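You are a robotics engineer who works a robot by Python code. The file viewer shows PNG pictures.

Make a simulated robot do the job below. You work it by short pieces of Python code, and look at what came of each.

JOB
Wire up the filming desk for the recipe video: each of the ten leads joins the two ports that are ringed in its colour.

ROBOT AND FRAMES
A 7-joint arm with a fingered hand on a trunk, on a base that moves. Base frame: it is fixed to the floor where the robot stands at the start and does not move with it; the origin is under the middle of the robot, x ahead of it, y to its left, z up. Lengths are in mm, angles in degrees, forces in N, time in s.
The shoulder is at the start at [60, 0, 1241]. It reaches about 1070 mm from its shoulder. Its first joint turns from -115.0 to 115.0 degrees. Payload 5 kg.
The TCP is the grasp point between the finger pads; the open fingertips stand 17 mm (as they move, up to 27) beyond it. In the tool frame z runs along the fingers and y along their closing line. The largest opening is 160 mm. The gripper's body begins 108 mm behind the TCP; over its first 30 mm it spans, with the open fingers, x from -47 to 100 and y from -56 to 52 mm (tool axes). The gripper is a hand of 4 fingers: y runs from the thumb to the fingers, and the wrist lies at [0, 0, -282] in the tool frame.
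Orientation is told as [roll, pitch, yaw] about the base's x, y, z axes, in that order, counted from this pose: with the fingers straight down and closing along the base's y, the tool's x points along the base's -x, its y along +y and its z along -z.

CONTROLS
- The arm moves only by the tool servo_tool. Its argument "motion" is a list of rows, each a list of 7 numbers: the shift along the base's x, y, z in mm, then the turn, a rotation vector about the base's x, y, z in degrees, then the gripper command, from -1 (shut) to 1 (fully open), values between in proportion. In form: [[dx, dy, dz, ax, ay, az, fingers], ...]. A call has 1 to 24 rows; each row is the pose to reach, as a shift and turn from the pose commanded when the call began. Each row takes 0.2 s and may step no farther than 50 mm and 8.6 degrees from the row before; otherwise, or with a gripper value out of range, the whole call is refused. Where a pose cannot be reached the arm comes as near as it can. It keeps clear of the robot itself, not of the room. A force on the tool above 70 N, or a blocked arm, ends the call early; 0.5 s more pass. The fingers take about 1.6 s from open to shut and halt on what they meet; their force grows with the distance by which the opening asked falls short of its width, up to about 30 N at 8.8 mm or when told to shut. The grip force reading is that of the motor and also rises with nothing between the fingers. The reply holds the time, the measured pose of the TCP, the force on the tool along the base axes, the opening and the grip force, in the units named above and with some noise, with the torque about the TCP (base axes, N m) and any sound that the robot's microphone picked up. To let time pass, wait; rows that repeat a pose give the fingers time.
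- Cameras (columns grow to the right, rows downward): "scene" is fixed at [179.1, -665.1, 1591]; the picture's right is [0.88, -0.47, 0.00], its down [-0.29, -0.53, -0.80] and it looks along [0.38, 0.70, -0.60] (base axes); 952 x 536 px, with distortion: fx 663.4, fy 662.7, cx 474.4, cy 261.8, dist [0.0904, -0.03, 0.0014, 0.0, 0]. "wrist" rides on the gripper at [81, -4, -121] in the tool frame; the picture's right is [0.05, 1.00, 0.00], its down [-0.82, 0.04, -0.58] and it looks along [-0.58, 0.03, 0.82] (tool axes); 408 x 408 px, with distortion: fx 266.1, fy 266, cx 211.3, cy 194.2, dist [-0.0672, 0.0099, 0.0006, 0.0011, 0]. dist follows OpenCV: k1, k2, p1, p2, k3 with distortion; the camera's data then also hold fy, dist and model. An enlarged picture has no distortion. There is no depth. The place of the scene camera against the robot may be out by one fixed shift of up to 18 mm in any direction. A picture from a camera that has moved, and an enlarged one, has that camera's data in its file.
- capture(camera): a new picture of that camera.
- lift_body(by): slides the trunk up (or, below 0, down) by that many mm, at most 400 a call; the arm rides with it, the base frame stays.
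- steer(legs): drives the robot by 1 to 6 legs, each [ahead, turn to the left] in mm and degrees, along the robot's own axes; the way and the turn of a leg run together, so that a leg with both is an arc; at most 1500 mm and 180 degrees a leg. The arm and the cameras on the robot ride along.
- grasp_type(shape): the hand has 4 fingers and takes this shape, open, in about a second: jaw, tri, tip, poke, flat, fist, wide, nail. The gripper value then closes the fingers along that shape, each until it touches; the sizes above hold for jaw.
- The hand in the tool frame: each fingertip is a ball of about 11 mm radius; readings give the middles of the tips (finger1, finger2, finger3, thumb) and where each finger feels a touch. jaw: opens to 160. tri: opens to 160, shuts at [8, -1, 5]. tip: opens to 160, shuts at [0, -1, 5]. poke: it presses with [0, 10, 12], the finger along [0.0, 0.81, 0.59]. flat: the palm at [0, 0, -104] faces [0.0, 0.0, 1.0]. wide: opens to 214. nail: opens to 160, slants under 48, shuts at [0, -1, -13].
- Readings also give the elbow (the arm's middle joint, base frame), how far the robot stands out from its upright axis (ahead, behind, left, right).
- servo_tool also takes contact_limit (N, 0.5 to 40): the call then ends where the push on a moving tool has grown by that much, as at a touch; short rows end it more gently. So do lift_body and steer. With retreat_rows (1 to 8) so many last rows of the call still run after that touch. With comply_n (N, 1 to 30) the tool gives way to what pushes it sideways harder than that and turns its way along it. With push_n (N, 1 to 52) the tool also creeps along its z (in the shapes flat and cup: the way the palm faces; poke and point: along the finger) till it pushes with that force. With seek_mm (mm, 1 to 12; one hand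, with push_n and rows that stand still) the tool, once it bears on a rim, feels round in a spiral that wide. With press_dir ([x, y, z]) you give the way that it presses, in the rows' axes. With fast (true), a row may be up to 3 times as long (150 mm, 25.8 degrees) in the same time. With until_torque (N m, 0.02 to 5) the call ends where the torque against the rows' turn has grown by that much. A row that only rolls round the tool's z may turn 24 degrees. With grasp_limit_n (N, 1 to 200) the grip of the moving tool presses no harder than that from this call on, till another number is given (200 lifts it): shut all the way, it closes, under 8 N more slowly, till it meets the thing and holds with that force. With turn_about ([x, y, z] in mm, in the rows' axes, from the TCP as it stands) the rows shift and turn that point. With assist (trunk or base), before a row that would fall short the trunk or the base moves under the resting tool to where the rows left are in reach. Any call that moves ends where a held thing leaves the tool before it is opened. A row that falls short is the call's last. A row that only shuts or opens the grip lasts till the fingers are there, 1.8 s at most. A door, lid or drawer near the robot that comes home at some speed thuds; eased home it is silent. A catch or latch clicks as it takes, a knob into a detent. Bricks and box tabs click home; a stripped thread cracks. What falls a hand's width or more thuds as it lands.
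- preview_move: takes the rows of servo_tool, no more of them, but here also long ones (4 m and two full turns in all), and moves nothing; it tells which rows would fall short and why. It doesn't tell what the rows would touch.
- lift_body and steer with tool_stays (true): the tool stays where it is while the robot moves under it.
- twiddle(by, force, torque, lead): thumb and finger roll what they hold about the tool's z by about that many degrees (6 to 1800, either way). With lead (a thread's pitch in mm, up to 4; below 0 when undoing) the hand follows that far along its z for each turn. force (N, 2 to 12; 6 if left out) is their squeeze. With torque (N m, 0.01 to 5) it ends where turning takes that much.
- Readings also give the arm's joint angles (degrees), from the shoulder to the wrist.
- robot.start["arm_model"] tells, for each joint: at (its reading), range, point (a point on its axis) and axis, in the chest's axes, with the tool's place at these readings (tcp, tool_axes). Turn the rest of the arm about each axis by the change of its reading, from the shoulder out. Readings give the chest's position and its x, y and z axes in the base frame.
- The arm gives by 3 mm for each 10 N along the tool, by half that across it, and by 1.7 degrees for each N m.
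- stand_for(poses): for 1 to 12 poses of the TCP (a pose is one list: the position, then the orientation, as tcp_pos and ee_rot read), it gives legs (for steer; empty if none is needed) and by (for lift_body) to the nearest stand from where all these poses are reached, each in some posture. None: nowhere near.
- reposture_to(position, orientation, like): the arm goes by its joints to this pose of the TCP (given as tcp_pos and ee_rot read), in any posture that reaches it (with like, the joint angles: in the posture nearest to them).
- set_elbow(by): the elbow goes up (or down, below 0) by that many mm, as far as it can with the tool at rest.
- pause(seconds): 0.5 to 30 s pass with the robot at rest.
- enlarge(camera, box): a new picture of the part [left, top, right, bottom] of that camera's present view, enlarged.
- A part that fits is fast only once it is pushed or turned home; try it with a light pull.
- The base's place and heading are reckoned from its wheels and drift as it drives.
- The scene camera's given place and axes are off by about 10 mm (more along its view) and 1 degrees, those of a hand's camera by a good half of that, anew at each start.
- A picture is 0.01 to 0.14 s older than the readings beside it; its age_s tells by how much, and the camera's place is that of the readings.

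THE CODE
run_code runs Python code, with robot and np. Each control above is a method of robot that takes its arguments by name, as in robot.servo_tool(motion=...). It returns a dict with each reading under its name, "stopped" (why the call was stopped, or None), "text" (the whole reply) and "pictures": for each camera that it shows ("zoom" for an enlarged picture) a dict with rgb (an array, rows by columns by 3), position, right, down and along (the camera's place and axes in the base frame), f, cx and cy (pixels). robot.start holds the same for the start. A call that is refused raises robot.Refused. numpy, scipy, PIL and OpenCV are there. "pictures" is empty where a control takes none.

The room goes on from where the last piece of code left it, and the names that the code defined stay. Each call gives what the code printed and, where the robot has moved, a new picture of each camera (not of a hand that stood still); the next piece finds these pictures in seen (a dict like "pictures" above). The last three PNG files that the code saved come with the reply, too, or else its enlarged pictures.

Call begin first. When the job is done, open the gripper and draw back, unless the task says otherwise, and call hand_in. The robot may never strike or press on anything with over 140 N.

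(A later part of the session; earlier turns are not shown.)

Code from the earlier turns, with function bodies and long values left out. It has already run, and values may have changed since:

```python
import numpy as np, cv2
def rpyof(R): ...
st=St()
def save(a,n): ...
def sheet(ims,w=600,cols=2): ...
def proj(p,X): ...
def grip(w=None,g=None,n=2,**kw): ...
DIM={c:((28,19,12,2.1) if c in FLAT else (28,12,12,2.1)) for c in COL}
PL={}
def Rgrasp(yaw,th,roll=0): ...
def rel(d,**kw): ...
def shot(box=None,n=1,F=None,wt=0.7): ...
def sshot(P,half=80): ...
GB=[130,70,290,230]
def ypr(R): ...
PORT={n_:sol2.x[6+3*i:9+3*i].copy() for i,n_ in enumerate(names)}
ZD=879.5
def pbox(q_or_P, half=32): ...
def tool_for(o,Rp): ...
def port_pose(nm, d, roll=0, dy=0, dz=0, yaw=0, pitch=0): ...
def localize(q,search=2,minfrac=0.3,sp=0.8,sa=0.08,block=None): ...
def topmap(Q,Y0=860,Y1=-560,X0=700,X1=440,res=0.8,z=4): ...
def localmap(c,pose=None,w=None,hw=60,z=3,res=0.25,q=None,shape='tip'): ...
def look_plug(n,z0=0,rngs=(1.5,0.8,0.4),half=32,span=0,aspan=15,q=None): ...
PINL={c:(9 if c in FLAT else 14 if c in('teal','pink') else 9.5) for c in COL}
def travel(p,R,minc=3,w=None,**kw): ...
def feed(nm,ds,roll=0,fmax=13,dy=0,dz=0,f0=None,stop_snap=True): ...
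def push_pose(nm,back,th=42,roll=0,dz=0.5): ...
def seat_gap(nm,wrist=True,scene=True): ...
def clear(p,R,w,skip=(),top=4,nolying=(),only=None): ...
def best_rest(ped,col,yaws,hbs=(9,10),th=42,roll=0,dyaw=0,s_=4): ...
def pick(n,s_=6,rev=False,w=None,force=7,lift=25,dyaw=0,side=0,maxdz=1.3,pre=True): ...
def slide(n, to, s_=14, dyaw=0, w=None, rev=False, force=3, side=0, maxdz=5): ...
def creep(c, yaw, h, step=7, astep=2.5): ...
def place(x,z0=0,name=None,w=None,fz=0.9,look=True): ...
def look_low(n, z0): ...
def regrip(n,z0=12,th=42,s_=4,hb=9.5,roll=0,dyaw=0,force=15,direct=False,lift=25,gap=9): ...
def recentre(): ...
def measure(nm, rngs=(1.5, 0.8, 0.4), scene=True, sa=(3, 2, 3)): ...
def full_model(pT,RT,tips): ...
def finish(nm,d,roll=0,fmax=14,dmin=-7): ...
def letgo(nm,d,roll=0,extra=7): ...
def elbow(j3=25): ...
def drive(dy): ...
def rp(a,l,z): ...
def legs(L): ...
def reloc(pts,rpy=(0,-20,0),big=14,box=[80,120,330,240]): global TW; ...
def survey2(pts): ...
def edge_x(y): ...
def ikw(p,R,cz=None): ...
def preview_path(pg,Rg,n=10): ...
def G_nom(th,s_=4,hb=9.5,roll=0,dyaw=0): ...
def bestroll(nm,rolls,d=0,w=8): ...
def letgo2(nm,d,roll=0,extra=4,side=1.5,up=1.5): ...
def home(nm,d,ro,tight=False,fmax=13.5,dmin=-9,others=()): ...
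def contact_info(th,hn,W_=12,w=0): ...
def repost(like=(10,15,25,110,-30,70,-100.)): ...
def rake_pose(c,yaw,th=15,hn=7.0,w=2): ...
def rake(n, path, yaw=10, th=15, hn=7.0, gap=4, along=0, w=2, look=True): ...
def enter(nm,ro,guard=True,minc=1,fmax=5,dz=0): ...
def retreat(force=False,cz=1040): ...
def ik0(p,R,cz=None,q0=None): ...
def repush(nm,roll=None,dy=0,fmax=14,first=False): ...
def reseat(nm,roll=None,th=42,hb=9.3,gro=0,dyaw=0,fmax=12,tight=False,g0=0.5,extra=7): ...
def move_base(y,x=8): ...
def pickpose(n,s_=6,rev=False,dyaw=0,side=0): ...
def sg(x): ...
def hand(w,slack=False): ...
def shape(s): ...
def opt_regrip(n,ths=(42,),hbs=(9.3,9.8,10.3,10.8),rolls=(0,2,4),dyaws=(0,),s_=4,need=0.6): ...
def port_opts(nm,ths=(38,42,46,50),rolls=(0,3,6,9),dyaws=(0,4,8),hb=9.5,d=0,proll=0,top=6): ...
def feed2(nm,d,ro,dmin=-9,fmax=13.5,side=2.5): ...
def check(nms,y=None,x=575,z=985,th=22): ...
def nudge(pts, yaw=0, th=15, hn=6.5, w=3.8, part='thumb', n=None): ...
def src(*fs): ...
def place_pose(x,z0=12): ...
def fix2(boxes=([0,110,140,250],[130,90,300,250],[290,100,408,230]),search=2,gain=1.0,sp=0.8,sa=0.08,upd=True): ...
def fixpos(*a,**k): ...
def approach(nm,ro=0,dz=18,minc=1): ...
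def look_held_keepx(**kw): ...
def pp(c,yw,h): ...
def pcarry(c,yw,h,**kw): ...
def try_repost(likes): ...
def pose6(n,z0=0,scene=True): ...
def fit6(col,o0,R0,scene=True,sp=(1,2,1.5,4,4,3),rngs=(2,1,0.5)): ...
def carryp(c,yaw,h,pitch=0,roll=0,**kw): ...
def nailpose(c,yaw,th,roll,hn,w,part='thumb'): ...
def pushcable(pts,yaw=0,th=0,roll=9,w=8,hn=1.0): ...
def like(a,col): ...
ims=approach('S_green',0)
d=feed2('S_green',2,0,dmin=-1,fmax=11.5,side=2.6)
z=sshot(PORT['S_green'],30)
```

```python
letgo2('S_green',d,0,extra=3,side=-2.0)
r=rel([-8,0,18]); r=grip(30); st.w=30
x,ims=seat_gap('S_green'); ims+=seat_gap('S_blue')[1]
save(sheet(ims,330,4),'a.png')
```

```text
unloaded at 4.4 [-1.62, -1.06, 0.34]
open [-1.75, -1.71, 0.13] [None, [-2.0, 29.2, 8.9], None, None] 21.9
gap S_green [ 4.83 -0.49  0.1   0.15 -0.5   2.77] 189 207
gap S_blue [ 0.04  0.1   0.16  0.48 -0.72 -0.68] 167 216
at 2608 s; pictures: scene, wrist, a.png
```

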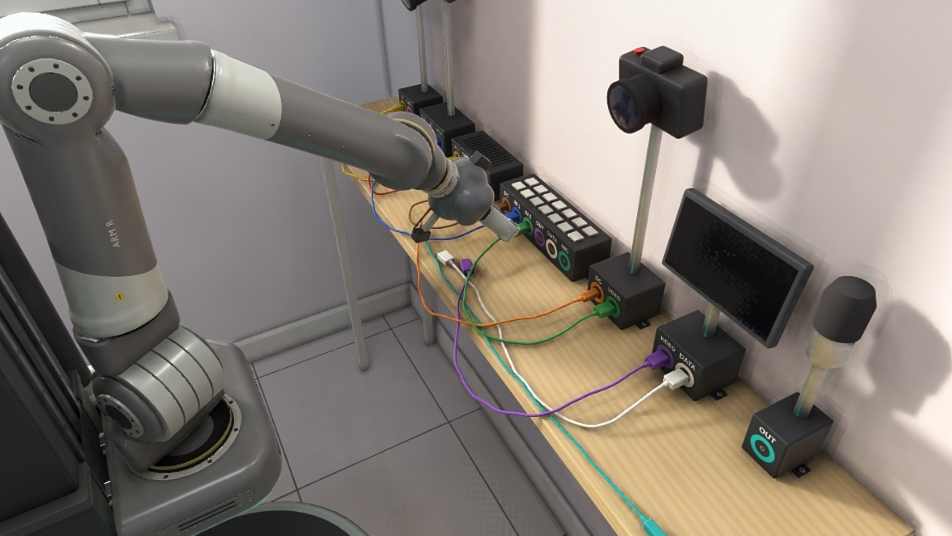

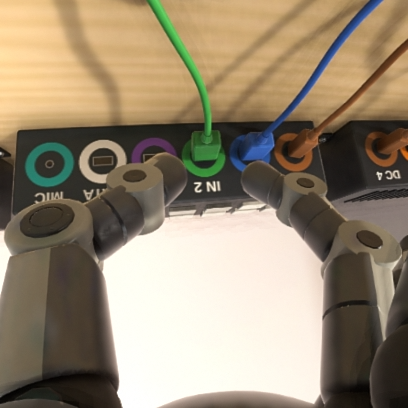

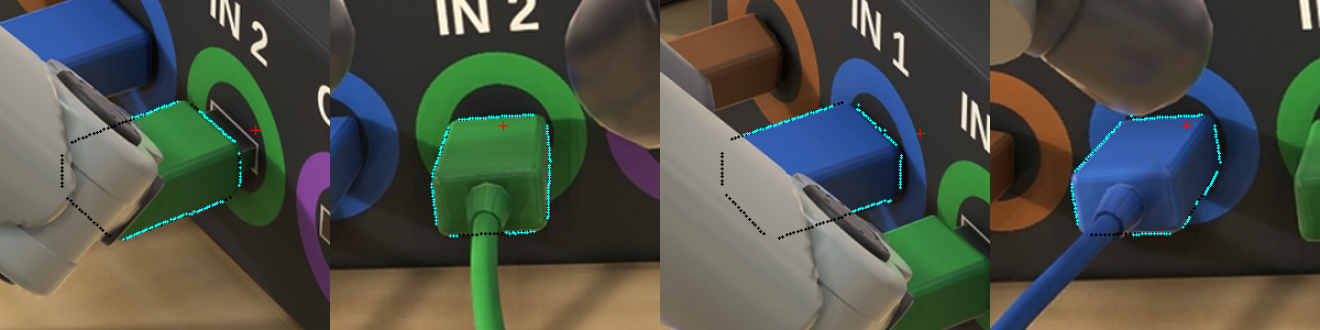

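```python
nm='S_green'
for ro in (0,4,7,8,10):
    print(ro,clear(*push_pose(nm,6,42,ro),7,skip=[(k,b+nm) for k in('finger','thumb','nails') for b in('plug_','boot_')],top=4))
print(st.roll)
save(sheet([shot(GB)['rgb']],400,1),'a.png')
```

```text
0 [(-0.3, 'finger', 'boot_S_blue'), (1.9, 'finger', 'plug_S_blue'), (7.0, 'nails', 'plug_S_blue'), (13.6, 'nails', 'boot_S_blue')]
4 [(1.7, 'finger', 'boot_S_blue'), (2.3, 'finger', 'plug_S_blue'), (6.6, 'nails', 'plug_S_blue'), (13.1, 'nails', 'boot_S_blue')]
7 [(2.8, 'finger', 'plug_S_blue'), (3.3, 'finger', 'boot_S_blue'), (6.4, 'nails', 'plug_S_blue'), (12.3, 'nails', 'desk')]
8 [(2.9, 'finger', 'plug_S_blue'), (3.8, 'finger', 'boot_S_blue'), (6.3, 'nails', 'plug_S_blue'), (12.0, 'nails', 'desk')]
10 [(3.3, 'finger', 'plug_S_blue'), (4.8, 'finger', 'boot_S_blue'), (6.2, 'nails', 'plug_S_blue'), (11.5, 'nails', 'desk')]
{'A_pink': 15, 'L_pink': 0, 'L_yellow': 2, 'P_yellow': 13, 'S_brown': 11, 'P_brown': 13, 'P_red': 14, 'A_red': 12, 'A_blue': 0, 'S_blue': 0, 'B_orange': 15, 'P_orange': -3, 'B_green': 0, 'S_green': 0}
at 2608 s; pictures: a.png
```

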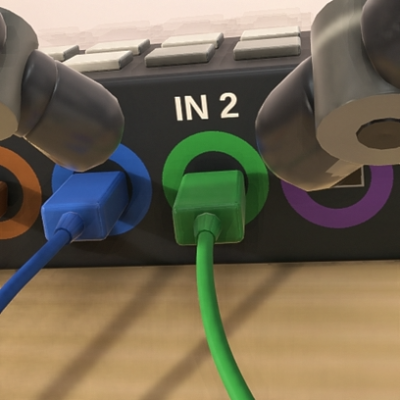

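```python
ims=repush('S_green',8,0)
ims+=seat_gap('S_blue')[1]
save(sheet(ims,330,4),'a.png'); print(st.heard)
```

```text
[(2.9, 'finger', 'plug_S_blue'), (3.8, 'finger', 'boot_S_blue'), (6.3, 'nails', 'plug_S_blue')]
fix2 [ 0.03 -0.9  -0.01] [-0.05  0.28 -0.03] [('S_white', 0.94), ('S_teal', 1.0), ('S_brown', 0.53), ('S_blue', 0.57), ('S_green', 0.56), ('S_purple', 0.55), ('P_brown', 0.78), ('S_brown', 0.52)]
at push w 17.7 gf 0.0 F [0.12, 0.34, 0.49] tips [-0.2, 19.9, 6.7] [0.4, -21.5, 4.4] [30.9, 124.7, -14.6] touch None 
HEARD snap
push 14:-2/-1/-1 w7 13:-4/-1/-0 w8 12:-5/-1/-1 w7 11:-8/-2/-0 w7 10:-9/-2/-0 w6 9:-8/-2/-0 w7 8:-8/-2/-1 w7 7:-8/-1/-0 w6 6:-9/-1/-0 w7 5:-10/-1/-0 w8 4:-11/-1/0 w7 3:-14/-2/-0 w9
gap S_green [ 0.28  0.18 -0.   -0.3  -1.89 -0.12] 192 223
gap S_blue [-0.01  0.12  0.11  0.57 -0.56 -0.45] 179 228
snap
at 2632 s; pictures: scene, wrist, a.png
```

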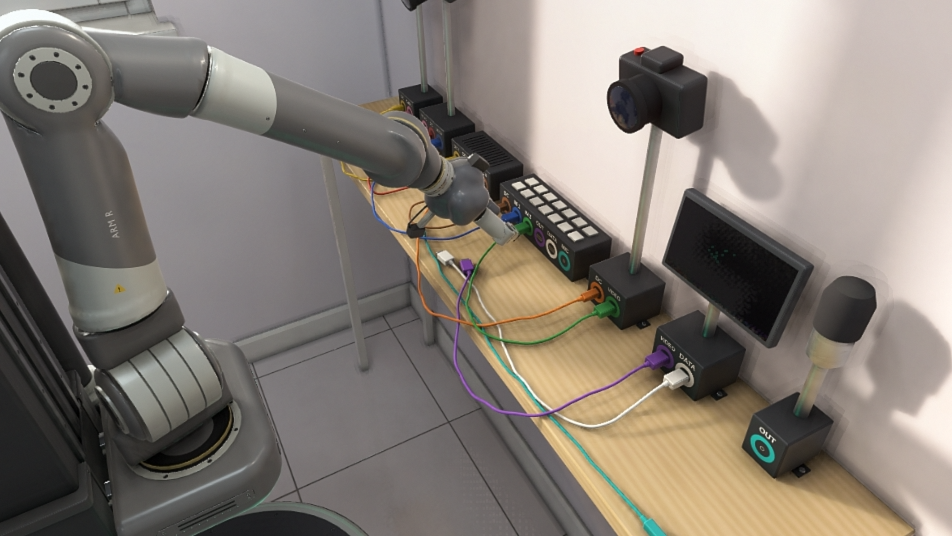

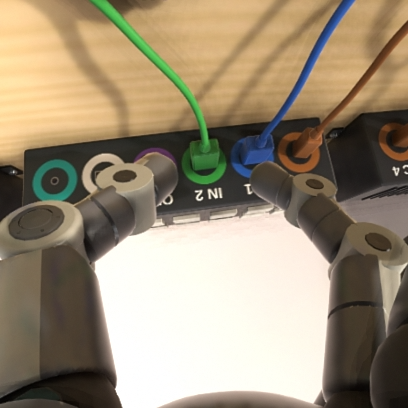

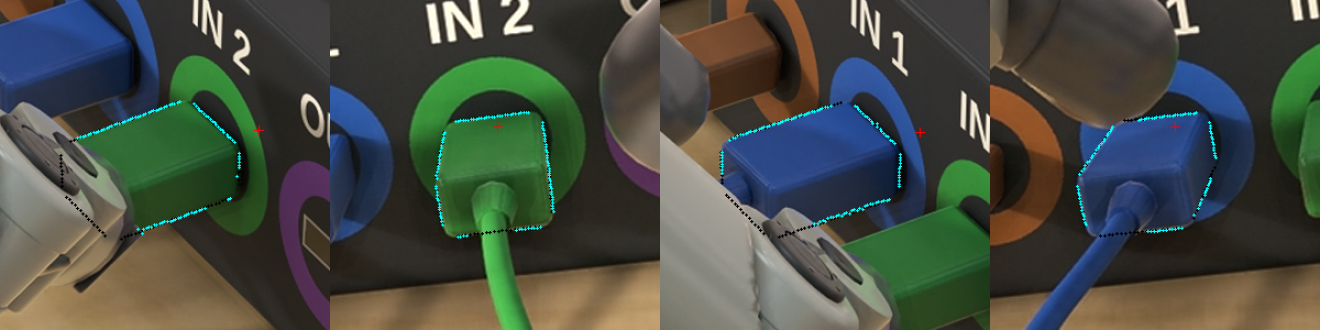

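```python
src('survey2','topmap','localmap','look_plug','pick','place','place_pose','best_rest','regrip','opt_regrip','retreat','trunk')
z=sshot(np.array([540,130,885.]),110)
save(sheet([z['rgb']],900,1),'a.png')
```

```text
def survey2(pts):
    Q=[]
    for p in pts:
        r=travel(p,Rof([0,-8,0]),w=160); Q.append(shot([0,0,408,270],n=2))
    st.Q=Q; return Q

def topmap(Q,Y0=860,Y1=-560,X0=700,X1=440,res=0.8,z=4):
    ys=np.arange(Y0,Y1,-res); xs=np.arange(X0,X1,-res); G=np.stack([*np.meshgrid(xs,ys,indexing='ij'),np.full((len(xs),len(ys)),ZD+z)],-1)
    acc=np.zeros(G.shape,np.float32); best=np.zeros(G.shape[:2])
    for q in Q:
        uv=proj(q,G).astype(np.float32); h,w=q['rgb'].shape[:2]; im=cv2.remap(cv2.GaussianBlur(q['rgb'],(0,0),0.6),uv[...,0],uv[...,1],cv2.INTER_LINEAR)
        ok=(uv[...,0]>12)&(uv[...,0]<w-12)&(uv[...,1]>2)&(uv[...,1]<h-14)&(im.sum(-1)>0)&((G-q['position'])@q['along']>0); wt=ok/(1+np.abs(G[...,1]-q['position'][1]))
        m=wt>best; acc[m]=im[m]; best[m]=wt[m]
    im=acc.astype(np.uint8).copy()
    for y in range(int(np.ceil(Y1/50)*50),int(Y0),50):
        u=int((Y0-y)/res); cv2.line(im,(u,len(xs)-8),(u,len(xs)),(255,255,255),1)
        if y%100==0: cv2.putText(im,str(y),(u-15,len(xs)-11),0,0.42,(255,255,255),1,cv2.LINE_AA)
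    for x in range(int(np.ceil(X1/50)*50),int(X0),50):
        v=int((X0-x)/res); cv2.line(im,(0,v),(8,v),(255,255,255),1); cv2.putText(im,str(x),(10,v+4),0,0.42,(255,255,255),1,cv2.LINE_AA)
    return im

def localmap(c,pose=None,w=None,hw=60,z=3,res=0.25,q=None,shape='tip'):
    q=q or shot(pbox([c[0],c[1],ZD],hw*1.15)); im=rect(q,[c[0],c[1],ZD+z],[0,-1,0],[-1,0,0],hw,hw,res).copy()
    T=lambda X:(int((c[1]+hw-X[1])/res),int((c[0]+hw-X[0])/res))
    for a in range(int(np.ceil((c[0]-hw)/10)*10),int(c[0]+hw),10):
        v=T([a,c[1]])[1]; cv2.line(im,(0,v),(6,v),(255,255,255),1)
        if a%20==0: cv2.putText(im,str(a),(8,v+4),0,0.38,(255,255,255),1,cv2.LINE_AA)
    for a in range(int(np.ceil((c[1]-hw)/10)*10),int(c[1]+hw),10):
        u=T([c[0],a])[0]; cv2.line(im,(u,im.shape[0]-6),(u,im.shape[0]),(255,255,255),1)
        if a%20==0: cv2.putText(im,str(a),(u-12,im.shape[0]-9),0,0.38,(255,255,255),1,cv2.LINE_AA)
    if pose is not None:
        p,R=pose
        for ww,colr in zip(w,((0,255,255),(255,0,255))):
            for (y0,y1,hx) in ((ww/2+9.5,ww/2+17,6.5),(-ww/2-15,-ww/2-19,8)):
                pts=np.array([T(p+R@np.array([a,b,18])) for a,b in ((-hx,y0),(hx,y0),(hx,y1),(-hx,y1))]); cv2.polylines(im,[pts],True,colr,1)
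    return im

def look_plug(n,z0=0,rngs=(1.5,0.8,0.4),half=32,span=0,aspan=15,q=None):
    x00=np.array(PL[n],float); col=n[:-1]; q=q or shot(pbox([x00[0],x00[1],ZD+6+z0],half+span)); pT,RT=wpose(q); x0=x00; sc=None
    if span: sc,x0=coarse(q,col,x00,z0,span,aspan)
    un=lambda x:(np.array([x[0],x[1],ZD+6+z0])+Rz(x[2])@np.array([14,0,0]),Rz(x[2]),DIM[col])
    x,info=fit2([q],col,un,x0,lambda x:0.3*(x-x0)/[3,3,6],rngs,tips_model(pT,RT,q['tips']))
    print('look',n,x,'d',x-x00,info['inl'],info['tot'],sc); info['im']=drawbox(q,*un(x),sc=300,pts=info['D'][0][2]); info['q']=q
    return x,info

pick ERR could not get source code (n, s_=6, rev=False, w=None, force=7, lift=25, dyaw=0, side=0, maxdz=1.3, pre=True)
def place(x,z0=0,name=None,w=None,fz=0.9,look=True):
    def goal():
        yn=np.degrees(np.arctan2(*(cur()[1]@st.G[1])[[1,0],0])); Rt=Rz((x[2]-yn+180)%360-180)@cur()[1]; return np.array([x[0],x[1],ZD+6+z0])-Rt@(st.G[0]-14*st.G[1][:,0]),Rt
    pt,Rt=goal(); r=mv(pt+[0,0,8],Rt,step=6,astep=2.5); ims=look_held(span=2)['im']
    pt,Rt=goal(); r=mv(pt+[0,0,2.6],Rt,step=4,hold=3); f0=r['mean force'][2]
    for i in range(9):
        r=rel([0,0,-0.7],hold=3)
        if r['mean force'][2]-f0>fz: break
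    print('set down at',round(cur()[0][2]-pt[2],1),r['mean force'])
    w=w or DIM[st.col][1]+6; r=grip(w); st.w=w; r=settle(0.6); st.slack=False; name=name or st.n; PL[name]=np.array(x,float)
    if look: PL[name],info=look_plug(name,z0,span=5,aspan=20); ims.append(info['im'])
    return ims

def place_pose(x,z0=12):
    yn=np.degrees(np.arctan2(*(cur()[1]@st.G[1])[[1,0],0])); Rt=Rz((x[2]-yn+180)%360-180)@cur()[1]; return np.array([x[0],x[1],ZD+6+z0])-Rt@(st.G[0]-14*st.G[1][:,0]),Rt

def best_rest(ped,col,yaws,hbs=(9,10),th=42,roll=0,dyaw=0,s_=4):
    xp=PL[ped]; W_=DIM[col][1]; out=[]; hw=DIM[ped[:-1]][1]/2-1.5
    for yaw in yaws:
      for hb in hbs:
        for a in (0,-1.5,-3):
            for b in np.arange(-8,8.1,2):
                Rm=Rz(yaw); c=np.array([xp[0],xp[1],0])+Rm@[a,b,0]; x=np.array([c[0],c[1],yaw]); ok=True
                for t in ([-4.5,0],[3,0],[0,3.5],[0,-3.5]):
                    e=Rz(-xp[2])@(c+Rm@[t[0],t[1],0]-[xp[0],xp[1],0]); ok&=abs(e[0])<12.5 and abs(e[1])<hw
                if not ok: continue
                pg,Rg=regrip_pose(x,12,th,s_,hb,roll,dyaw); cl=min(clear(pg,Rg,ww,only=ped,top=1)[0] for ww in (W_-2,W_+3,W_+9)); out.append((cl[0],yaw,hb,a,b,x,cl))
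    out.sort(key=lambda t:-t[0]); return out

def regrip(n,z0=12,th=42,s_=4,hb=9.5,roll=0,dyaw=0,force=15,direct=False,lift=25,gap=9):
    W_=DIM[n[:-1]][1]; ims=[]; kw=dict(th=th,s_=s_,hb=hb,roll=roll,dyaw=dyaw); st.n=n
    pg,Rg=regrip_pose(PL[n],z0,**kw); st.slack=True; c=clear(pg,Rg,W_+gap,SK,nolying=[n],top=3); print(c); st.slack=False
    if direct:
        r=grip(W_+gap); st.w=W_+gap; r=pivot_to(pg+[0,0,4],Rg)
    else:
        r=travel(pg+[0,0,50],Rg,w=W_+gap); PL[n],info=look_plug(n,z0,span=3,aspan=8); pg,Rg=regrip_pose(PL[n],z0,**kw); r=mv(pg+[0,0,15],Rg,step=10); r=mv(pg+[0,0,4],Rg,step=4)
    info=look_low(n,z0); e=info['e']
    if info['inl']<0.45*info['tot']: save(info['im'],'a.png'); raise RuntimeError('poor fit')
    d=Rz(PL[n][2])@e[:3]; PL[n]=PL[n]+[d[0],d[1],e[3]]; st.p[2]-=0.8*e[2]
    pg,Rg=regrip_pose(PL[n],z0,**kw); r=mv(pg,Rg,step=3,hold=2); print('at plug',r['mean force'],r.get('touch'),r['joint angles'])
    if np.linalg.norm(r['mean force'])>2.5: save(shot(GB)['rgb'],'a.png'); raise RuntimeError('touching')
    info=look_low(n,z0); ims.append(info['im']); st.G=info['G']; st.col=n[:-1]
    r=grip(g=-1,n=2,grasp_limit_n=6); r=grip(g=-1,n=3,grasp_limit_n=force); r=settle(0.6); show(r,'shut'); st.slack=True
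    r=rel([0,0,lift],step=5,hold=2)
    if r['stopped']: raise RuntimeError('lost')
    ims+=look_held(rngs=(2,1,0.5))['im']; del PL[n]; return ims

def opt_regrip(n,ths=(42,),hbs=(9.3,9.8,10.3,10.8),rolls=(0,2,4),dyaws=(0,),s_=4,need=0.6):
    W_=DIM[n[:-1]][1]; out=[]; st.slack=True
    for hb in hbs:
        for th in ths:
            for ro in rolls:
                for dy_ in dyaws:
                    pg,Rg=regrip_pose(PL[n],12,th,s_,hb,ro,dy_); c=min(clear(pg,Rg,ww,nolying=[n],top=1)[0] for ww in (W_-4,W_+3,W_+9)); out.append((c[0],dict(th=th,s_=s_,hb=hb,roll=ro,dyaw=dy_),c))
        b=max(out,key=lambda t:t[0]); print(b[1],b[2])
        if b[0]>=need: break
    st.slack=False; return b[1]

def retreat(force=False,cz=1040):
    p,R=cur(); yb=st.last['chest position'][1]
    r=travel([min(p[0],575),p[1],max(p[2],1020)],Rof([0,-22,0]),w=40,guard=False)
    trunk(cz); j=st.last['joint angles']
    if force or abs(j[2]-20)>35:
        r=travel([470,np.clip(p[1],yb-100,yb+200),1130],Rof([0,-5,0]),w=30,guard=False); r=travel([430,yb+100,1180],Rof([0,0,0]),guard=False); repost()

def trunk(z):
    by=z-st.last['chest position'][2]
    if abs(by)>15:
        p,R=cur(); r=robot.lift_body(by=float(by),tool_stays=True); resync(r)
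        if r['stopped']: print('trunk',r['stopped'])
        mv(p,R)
at 2632 s; pictures: a.png
```

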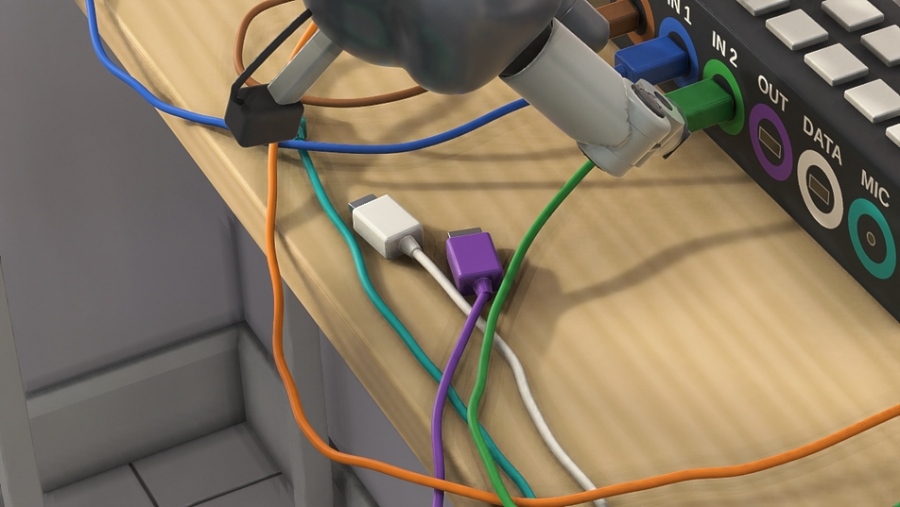

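```python
print(st.last['joint angles'],st.last['chest position'])
retreat()
Q=survey2([[520,200,1120],[520,60,1120],[520,-90,1120]])
save(topmap(Q,330,-230,X1=420,res=0.45),'a.png'); print(st.last['joint angles'],PL)
```

```text
[71.2, -8.2, 76.7, 125.9, 32.8, 17.9, -113.8] [5.9, 31.6, 948.3]
reposture None [15.8, -9.4, 25.4, 99.2, -30.9, 108.8, -114.4]
[27.5, -0.5, 9.4, 100.5, -22.2, 85.7, -132.3] {'purple+': array([546.47, 118.43,  77.68]), 'white+': array([525.24, 160.06,  99.62]), 'teal+': array([520.6, 256.9,  80. ]), 'teal-': array([ 516.26, -401.75,  -87.04])}
at 2645 s; pictures: scene, wrist, a.png
```

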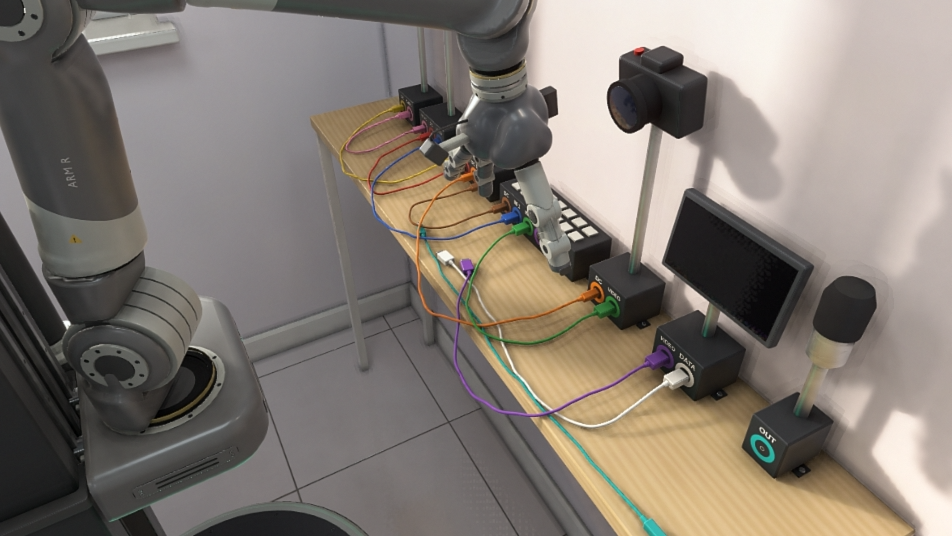

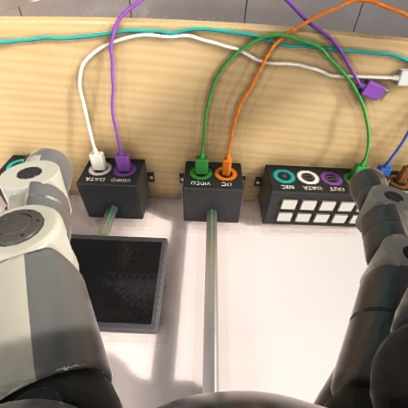

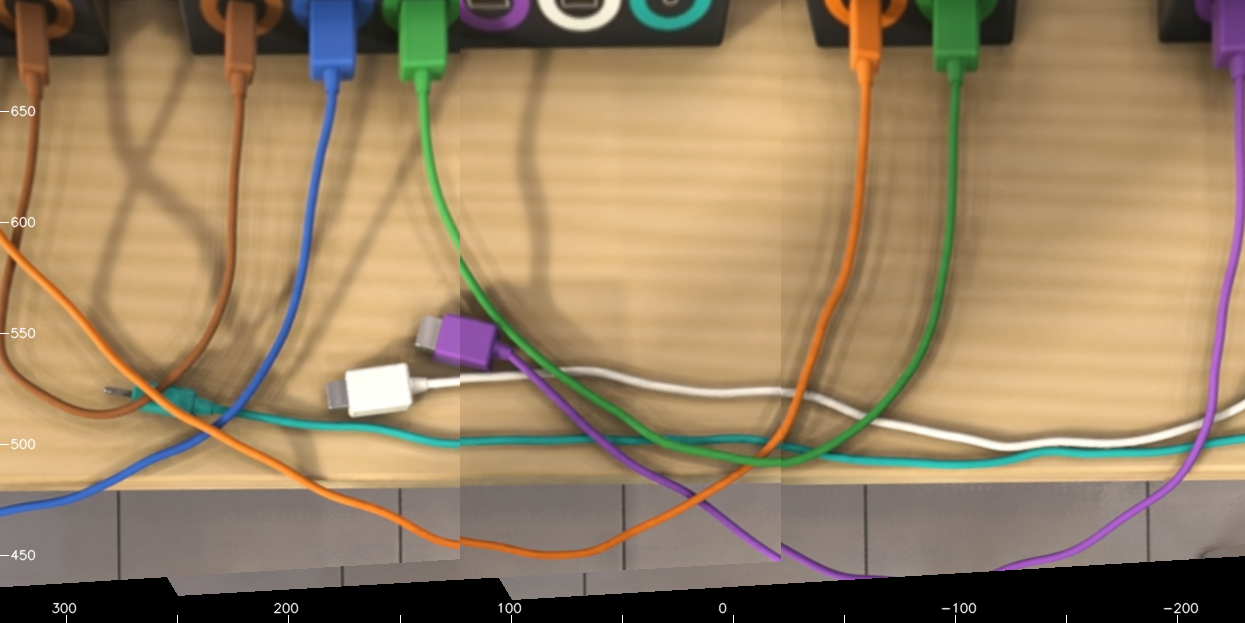

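```python
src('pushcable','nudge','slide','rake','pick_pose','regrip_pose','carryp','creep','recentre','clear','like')
import inspect
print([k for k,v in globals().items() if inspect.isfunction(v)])
save(sheet([shot(GB)['rgb']],200,1),'a.png')
```

```text
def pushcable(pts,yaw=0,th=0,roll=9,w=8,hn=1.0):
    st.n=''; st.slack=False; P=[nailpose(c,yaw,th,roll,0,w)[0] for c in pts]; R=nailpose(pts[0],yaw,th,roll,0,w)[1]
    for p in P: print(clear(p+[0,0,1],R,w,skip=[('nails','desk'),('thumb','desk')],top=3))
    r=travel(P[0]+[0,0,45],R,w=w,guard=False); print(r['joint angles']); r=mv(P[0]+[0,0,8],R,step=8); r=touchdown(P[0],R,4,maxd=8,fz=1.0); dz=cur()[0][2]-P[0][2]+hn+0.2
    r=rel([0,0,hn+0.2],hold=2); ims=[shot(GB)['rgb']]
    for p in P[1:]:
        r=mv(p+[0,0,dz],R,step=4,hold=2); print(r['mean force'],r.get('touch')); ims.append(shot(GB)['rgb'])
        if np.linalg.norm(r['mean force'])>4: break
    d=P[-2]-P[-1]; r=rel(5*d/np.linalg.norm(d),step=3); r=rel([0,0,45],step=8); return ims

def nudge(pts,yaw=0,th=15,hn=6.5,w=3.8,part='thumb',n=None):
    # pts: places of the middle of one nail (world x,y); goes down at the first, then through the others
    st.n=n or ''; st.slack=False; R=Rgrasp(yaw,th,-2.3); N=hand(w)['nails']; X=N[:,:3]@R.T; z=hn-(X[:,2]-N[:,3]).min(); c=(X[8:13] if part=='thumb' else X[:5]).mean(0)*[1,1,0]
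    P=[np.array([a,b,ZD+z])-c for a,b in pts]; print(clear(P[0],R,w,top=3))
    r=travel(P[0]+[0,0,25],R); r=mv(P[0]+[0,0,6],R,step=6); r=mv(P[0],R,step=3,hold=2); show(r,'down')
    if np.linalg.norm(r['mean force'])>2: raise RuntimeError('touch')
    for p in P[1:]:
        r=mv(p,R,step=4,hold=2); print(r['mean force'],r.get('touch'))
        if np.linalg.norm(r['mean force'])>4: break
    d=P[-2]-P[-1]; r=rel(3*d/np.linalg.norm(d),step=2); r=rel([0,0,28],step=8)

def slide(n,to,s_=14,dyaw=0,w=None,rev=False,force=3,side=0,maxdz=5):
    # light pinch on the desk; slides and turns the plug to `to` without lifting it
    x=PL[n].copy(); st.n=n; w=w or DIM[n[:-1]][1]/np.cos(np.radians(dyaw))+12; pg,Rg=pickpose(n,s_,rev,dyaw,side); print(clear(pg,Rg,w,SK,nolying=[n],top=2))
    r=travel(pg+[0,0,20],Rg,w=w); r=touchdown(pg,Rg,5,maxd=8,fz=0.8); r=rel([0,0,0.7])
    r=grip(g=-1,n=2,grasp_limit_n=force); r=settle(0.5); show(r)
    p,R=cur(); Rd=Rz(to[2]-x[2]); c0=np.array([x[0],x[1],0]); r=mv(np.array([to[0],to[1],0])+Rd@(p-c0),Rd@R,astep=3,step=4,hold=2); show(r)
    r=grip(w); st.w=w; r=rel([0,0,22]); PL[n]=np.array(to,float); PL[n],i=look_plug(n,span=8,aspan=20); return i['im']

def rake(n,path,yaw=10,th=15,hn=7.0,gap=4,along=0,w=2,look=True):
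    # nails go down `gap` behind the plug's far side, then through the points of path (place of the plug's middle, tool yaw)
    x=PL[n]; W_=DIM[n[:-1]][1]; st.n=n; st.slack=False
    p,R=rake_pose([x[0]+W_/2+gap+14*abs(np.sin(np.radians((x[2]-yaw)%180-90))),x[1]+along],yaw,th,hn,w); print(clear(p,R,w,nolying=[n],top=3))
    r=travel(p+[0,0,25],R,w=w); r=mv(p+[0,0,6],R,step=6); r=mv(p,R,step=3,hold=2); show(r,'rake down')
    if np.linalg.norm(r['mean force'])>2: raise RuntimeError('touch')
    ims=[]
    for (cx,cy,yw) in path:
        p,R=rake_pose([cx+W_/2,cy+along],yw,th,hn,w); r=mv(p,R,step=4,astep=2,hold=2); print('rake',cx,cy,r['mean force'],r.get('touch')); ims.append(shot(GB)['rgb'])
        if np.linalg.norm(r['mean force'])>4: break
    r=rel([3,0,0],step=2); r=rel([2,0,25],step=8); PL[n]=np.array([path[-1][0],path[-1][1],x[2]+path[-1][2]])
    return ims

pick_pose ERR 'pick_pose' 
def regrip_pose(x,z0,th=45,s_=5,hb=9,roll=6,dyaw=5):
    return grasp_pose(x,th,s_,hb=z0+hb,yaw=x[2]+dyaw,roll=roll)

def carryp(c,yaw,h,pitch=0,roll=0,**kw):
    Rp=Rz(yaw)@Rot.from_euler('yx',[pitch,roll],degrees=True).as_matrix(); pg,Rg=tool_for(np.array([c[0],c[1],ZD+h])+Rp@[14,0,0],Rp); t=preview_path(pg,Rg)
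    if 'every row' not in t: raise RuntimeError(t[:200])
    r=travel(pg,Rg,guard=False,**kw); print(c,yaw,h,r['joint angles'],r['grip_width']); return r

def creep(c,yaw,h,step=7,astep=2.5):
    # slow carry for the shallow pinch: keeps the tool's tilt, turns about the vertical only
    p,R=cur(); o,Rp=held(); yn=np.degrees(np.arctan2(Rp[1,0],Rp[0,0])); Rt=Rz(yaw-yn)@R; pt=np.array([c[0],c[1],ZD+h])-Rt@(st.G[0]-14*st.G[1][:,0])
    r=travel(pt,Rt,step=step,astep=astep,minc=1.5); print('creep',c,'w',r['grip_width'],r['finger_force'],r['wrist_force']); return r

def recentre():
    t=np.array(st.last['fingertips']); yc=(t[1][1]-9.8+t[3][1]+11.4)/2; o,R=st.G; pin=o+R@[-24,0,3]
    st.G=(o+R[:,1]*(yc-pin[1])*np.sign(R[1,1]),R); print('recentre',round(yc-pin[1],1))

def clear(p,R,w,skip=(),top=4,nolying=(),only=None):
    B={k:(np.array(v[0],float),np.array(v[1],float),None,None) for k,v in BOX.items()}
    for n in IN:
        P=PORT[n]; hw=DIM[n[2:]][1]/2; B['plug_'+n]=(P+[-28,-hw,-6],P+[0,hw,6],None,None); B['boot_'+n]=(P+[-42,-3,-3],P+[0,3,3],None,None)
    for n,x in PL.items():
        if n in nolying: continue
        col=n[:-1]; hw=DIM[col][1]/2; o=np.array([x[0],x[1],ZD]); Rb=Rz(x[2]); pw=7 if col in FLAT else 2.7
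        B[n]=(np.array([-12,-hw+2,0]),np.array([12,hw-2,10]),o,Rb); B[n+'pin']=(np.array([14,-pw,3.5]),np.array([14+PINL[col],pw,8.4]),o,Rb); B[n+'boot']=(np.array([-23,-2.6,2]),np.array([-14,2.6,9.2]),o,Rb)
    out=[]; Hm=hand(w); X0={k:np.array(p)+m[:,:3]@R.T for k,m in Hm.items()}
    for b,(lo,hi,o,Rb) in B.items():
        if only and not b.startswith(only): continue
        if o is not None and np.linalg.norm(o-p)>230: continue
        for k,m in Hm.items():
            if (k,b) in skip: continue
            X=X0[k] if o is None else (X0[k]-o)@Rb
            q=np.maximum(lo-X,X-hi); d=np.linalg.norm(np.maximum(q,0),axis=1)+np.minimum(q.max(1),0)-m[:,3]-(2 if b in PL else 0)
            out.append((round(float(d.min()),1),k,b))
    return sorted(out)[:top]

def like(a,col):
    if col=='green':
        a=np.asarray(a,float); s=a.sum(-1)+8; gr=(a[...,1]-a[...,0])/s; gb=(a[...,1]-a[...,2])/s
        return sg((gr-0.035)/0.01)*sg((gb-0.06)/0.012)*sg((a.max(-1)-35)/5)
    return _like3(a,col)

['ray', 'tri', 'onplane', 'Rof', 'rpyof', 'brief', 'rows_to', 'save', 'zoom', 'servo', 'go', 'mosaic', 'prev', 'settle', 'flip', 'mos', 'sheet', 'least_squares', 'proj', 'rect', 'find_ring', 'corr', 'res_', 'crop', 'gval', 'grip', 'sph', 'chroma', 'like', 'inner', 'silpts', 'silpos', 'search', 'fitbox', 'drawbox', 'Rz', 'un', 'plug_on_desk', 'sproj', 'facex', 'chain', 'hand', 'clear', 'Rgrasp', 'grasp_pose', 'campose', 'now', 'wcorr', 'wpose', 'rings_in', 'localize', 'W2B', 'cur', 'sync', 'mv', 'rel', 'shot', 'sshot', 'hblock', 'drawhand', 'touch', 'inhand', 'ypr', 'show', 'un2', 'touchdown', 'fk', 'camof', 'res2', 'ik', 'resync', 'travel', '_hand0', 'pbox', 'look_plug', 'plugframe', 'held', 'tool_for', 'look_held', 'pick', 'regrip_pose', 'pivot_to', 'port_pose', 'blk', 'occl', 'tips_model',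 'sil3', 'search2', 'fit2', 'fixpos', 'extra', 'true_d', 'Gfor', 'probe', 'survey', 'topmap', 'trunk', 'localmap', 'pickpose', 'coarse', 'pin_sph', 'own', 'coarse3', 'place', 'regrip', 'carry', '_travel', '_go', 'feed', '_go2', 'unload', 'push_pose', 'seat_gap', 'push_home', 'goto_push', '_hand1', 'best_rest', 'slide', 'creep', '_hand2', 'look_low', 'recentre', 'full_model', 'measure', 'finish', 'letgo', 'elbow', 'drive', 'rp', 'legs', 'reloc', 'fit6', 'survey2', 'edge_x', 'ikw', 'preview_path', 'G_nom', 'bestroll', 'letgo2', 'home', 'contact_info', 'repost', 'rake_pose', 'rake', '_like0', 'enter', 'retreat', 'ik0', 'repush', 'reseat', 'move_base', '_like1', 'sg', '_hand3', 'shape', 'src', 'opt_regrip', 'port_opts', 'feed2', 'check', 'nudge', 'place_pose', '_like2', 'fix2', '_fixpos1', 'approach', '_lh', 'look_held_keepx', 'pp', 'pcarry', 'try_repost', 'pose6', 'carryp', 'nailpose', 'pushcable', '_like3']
at 2645 s; pictures: a.png
```

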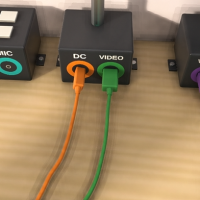

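```python
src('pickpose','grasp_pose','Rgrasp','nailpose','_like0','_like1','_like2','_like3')
print(DIM,PINL)
pg,Rg=pickpose('purple+',8,False,0,0); print(pg,ypr(Rg) if False else rpyof(Rg))
r=travel(pg+[0,0,60],Rg,w=29); print(r['joint angles'])
PL['purple+'],info=look_plug('purple+',span=4,aspan=10)
PL['white+'],info2=look_plug('white+',span=4,aspan=10)
pg,Rg=pickpose('purple+',8,False,0,0)
m=localmap([540,125],(pg,Rg),(29,20),hw=65)
save(sheet([m,info['im'],info2['im']],520,3),'a.png')
```

```text
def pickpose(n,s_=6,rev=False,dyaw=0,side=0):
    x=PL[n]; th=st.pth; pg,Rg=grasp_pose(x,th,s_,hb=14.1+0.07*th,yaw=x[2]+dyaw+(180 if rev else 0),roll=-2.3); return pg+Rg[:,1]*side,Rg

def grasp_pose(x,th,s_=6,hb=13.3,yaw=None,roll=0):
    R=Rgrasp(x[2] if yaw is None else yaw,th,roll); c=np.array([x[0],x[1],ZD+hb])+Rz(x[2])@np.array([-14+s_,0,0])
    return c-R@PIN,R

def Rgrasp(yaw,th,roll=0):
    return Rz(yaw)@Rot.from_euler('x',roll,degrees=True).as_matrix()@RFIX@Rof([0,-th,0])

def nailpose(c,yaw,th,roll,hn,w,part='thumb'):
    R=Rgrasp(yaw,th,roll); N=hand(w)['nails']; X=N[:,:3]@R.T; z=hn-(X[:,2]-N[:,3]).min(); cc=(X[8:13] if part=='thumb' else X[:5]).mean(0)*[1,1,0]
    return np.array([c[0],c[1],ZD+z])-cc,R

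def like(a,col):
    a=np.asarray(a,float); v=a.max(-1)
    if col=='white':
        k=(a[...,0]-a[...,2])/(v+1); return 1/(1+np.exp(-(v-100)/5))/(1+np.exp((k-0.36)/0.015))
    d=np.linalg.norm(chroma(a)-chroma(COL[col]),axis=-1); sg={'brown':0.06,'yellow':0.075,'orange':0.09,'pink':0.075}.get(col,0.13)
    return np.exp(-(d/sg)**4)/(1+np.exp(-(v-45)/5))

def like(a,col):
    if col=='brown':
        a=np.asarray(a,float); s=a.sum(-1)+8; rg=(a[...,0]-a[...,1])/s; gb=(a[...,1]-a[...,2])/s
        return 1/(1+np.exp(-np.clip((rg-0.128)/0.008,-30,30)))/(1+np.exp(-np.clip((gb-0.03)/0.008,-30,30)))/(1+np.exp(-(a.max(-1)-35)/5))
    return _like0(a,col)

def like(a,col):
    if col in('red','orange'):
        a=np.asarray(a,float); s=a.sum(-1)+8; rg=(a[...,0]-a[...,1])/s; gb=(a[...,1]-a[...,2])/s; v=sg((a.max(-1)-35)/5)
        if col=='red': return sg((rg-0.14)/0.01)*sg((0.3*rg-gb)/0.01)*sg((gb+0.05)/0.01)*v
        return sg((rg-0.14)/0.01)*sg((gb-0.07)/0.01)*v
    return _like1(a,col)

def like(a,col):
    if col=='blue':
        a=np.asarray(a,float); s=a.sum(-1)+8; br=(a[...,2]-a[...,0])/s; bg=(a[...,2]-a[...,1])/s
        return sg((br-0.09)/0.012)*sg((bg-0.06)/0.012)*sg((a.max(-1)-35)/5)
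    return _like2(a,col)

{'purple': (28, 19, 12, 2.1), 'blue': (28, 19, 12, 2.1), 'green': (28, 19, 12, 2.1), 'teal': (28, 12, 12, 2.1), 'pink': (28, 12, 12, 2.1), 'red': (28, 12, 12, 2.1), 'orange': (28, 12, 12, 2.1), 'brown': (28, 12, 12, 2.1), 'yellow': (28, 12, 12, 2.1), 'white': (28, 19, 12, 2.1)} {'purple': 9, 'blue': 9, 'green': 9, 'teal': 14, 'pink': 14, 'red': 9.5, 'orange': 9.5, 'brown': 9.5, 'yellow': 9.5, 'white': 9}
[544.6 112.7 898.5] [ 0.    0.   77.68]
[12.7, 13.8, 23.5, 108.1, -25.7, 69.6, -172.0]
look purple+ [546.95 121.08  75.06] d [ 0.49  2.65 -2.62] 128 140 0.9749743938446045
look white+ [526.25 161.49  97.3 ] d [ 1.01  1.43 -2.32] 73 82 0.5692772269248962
at 2649 s; pictures: scene, wrist, a.png
```

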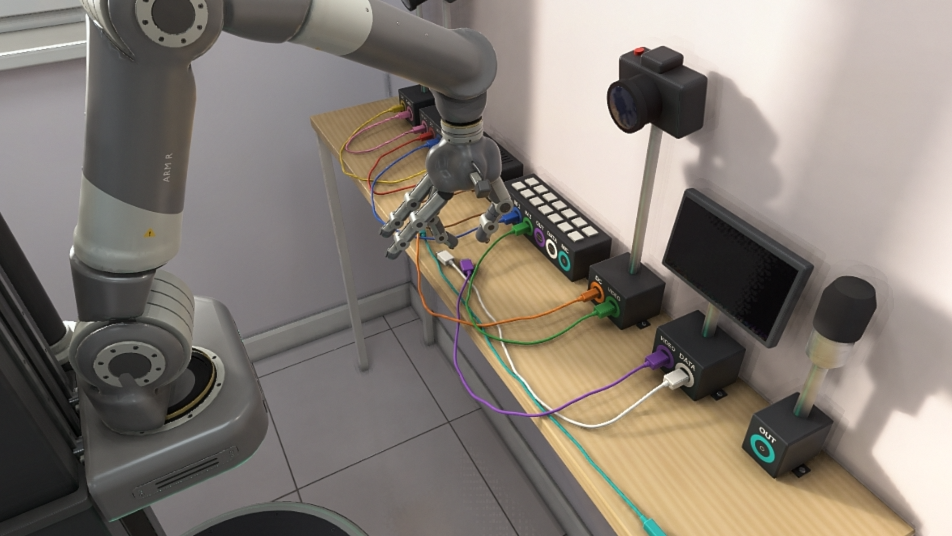

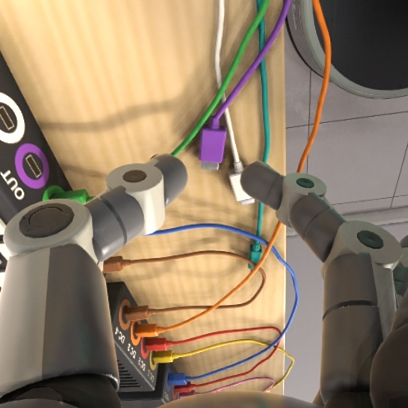

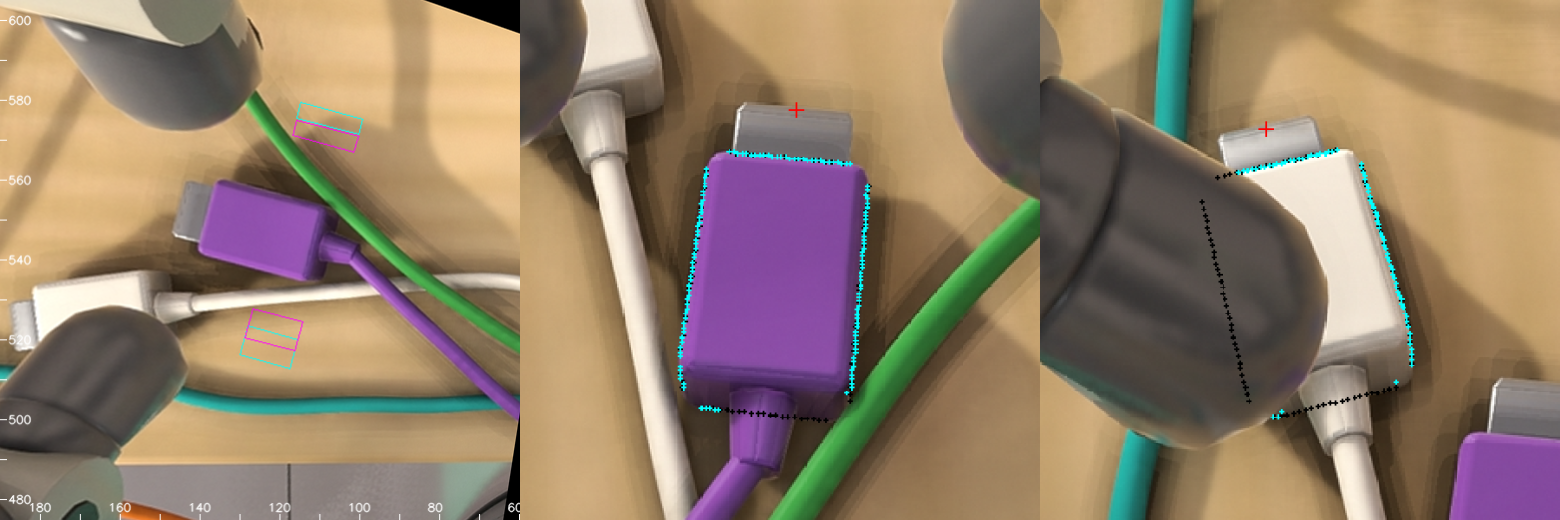

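```python
r=travel([520,112,990],Rgrasp(60,0,-2.3),w=60); print(r['joint angles'])
def trace(qa,qb,col,ys,xr=(480,680),zr=(2,45)):
    La=cv2.GaussianBlur(like(qa['rgb'],col).astype(np.float32),(0,0),3); Lb=cv2.GaussianBlur(like(qb['rgb'],col).astype(np.float32),(0,0),3); out=[]
    for y in ys:
        X,Z=np.meshgrid(np.arange(*xr,0.5),np.arange(*zr,0.5)); G=np.stack([X,np.full(X.shape,y),ZD+Z],-1); s=1
        for q,L in((qa,La),(qb,Lb)):
            uv=proj(q,G).astype(np.float32); s=s*cv2.remap(L,uv[...,0],uv[...,1],cv2.INTER_LINEAR)
        s=cv2.GaussianBlur(s,(0,0),2); i=np.unravel_index(s.argmax(),s.shape); out.append((y,X[i],Z[i],round(float(s[i]),2)))
    return out
qa=sshot(np.array([560,100,890.]),80); qb=shot(pbox([560,100,890],80))
qa=localize(qa,search=2,minfrac=0.2,sp=0.8)[0]
for t in trace(qa,qb,'green',range(50,140,8)): print(t)
save(sheet([qa['rgb'],qb['rgb']],700,2),'a.png')
```

```text
[11.9, 8.2, 22.0, 109.7, -23.9, 73.8, -157.9]
(50, np.float64(512.5), np.float64(4.0), 0.84)
(58, np.float64(518.0), np.float64(2.0), 0.81)
(66, np.float64(523.0), np.float64(2.0), 0.8)
(74, np.float64(528.5), np.float64(2.0), 0.81)
(82, np.float64(534.0), np.float64(3.0), 0.82)
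(90, np.float64(540.5), np.float64(5.0), 0.83)
(98, np.float64(547.5), np.float64(4.5), 0.85)
(106, np.float64(556.0), np.float64(6.5), 0.82)
(114, np.float64(565.5), np.float64(10.0), 0.8)
(122, np.float64(577.5), np.float64(13.5), 0.78)
(130, np.float64(585.5), np.float64(9.0), 0.3)
(138, np.float64(503.0), np.float64(16.5), 0.01)
at 2651 s; pictures: scene, wrist, a.png
```

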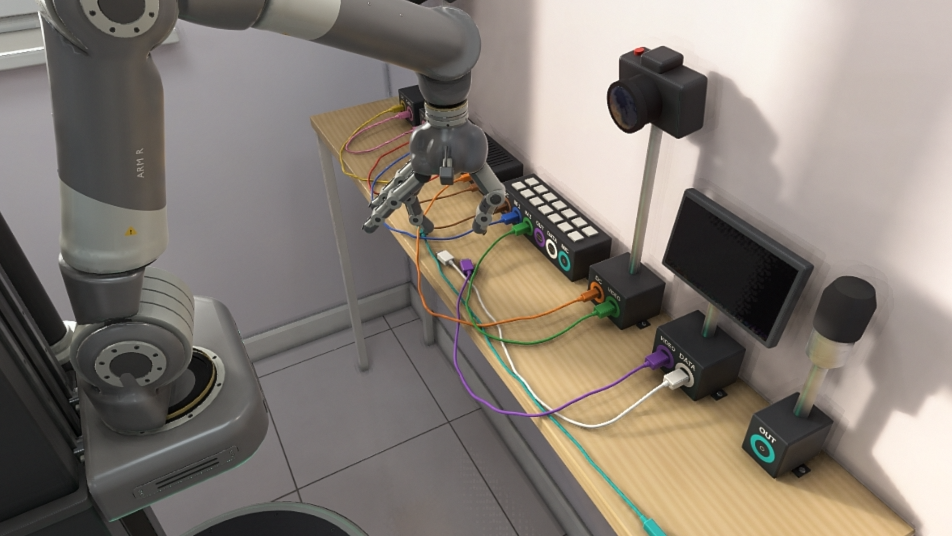

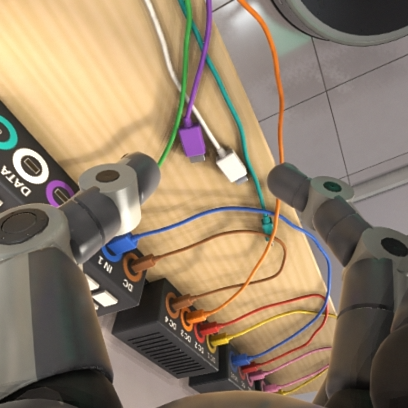

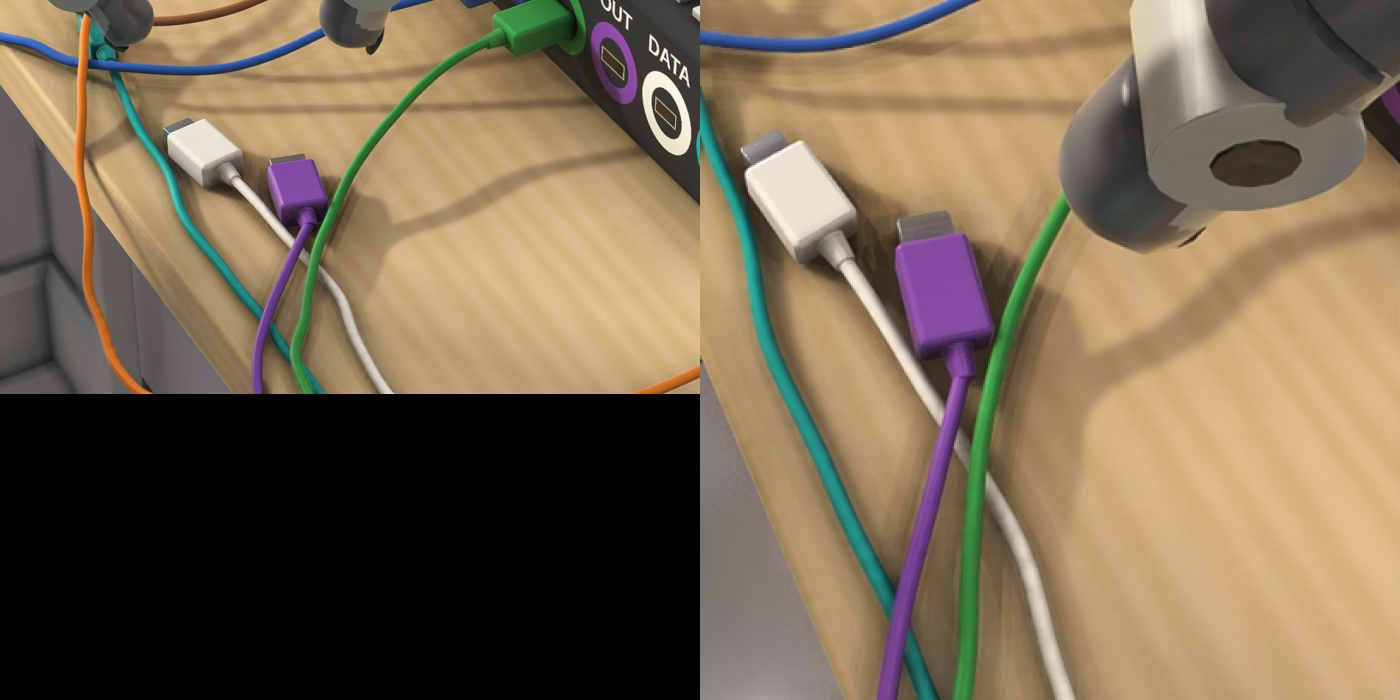

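```python
import dis
out=[]
for i in dis.get_instructions(pick):
    if i.opname in('LOAD_GLOBAL','LOAD_FAST','LOAD_CONST','LOAD_ATTR','LOAD_METHOD','STORE_FAST','STORE_ATTR','KW_NAMES','BINARY_OP','COMPARE_OP','LOAD_DEREF'): out.append(('=' if 'STORE' in i.opname else '')+str(i.argrepr).replace('NULL + ','').replace('NULL|self + ',''))
    elif 'JUMP' in i.opname: out.append('|J|')
print(' '.join(out))
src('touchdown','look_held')
PL['purple+'],info=look_plug('purple+',span=3,aspan=8)
pg,Rg=pickpose('purple+',24,False,-2,1.5)
m=localmap([540,125],(pg,Rg),(31,20),hw=65)
save(sheet([m,info['im']],520,3),'a.png')
```

```text
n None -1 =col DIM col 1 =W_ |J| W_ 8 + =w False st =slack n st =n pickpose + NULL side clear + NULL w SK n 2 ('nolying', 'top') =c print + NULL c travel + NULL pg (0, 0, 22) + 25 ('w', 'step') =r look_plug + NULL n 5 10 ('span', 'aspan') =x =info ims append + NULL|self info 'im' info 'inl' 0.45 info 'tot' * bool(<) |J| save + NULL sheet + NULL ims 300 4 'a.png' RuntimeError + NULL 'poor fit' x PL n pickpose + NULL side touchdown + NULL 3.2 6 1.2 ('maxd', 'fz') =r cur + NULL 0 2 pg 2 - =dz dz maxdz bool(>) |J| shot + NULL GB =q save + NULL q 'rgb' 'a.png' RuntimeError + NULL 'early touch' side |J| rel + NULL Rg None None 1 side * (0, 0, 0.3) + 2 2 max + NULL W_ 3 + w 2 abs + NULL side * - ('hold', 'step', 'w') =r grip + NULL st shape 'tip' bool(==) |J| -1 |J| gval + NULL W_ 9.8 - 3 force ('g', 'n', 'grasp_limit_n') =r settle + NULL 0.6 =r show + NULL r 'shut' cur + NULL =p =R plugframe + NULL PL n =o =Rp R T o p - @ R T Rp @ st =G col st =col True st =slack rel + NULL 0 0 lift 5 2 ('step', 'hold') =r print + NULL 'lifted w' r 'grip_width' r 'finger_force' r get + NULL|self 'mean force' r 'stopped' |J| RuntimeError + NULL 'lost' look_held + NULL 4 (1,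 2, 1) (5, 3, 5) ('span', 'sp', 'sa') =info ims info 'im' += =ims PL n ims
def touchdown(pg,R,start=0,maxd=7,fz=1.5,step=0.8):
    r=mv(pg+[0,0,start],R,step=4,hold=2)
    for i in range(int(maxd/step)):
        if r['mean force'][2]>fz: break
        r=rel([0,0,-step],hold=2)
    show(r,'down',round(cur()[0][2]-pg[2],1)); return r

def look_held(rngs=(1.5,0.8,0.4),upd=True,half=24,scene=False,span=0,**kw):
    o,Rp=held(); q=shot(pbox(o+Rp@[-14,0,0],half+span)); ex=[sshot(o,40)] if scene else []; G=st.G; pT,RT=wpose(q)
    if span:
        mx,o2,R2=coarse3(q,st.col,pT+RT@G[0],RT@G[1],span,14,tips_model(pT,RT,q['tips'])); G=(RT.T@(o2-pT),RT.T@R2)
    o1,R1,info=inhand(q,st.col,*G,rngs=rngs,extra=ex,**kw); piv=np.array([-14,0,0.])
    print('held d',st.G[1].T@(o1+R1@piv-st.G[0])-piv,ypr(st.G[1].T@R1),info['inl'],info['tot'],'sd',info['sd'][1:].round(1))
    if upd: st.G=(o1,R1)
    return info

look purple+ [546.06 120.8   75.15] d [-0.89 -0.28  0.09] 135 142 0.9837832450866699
at 2651 s; pictures: a.png
```

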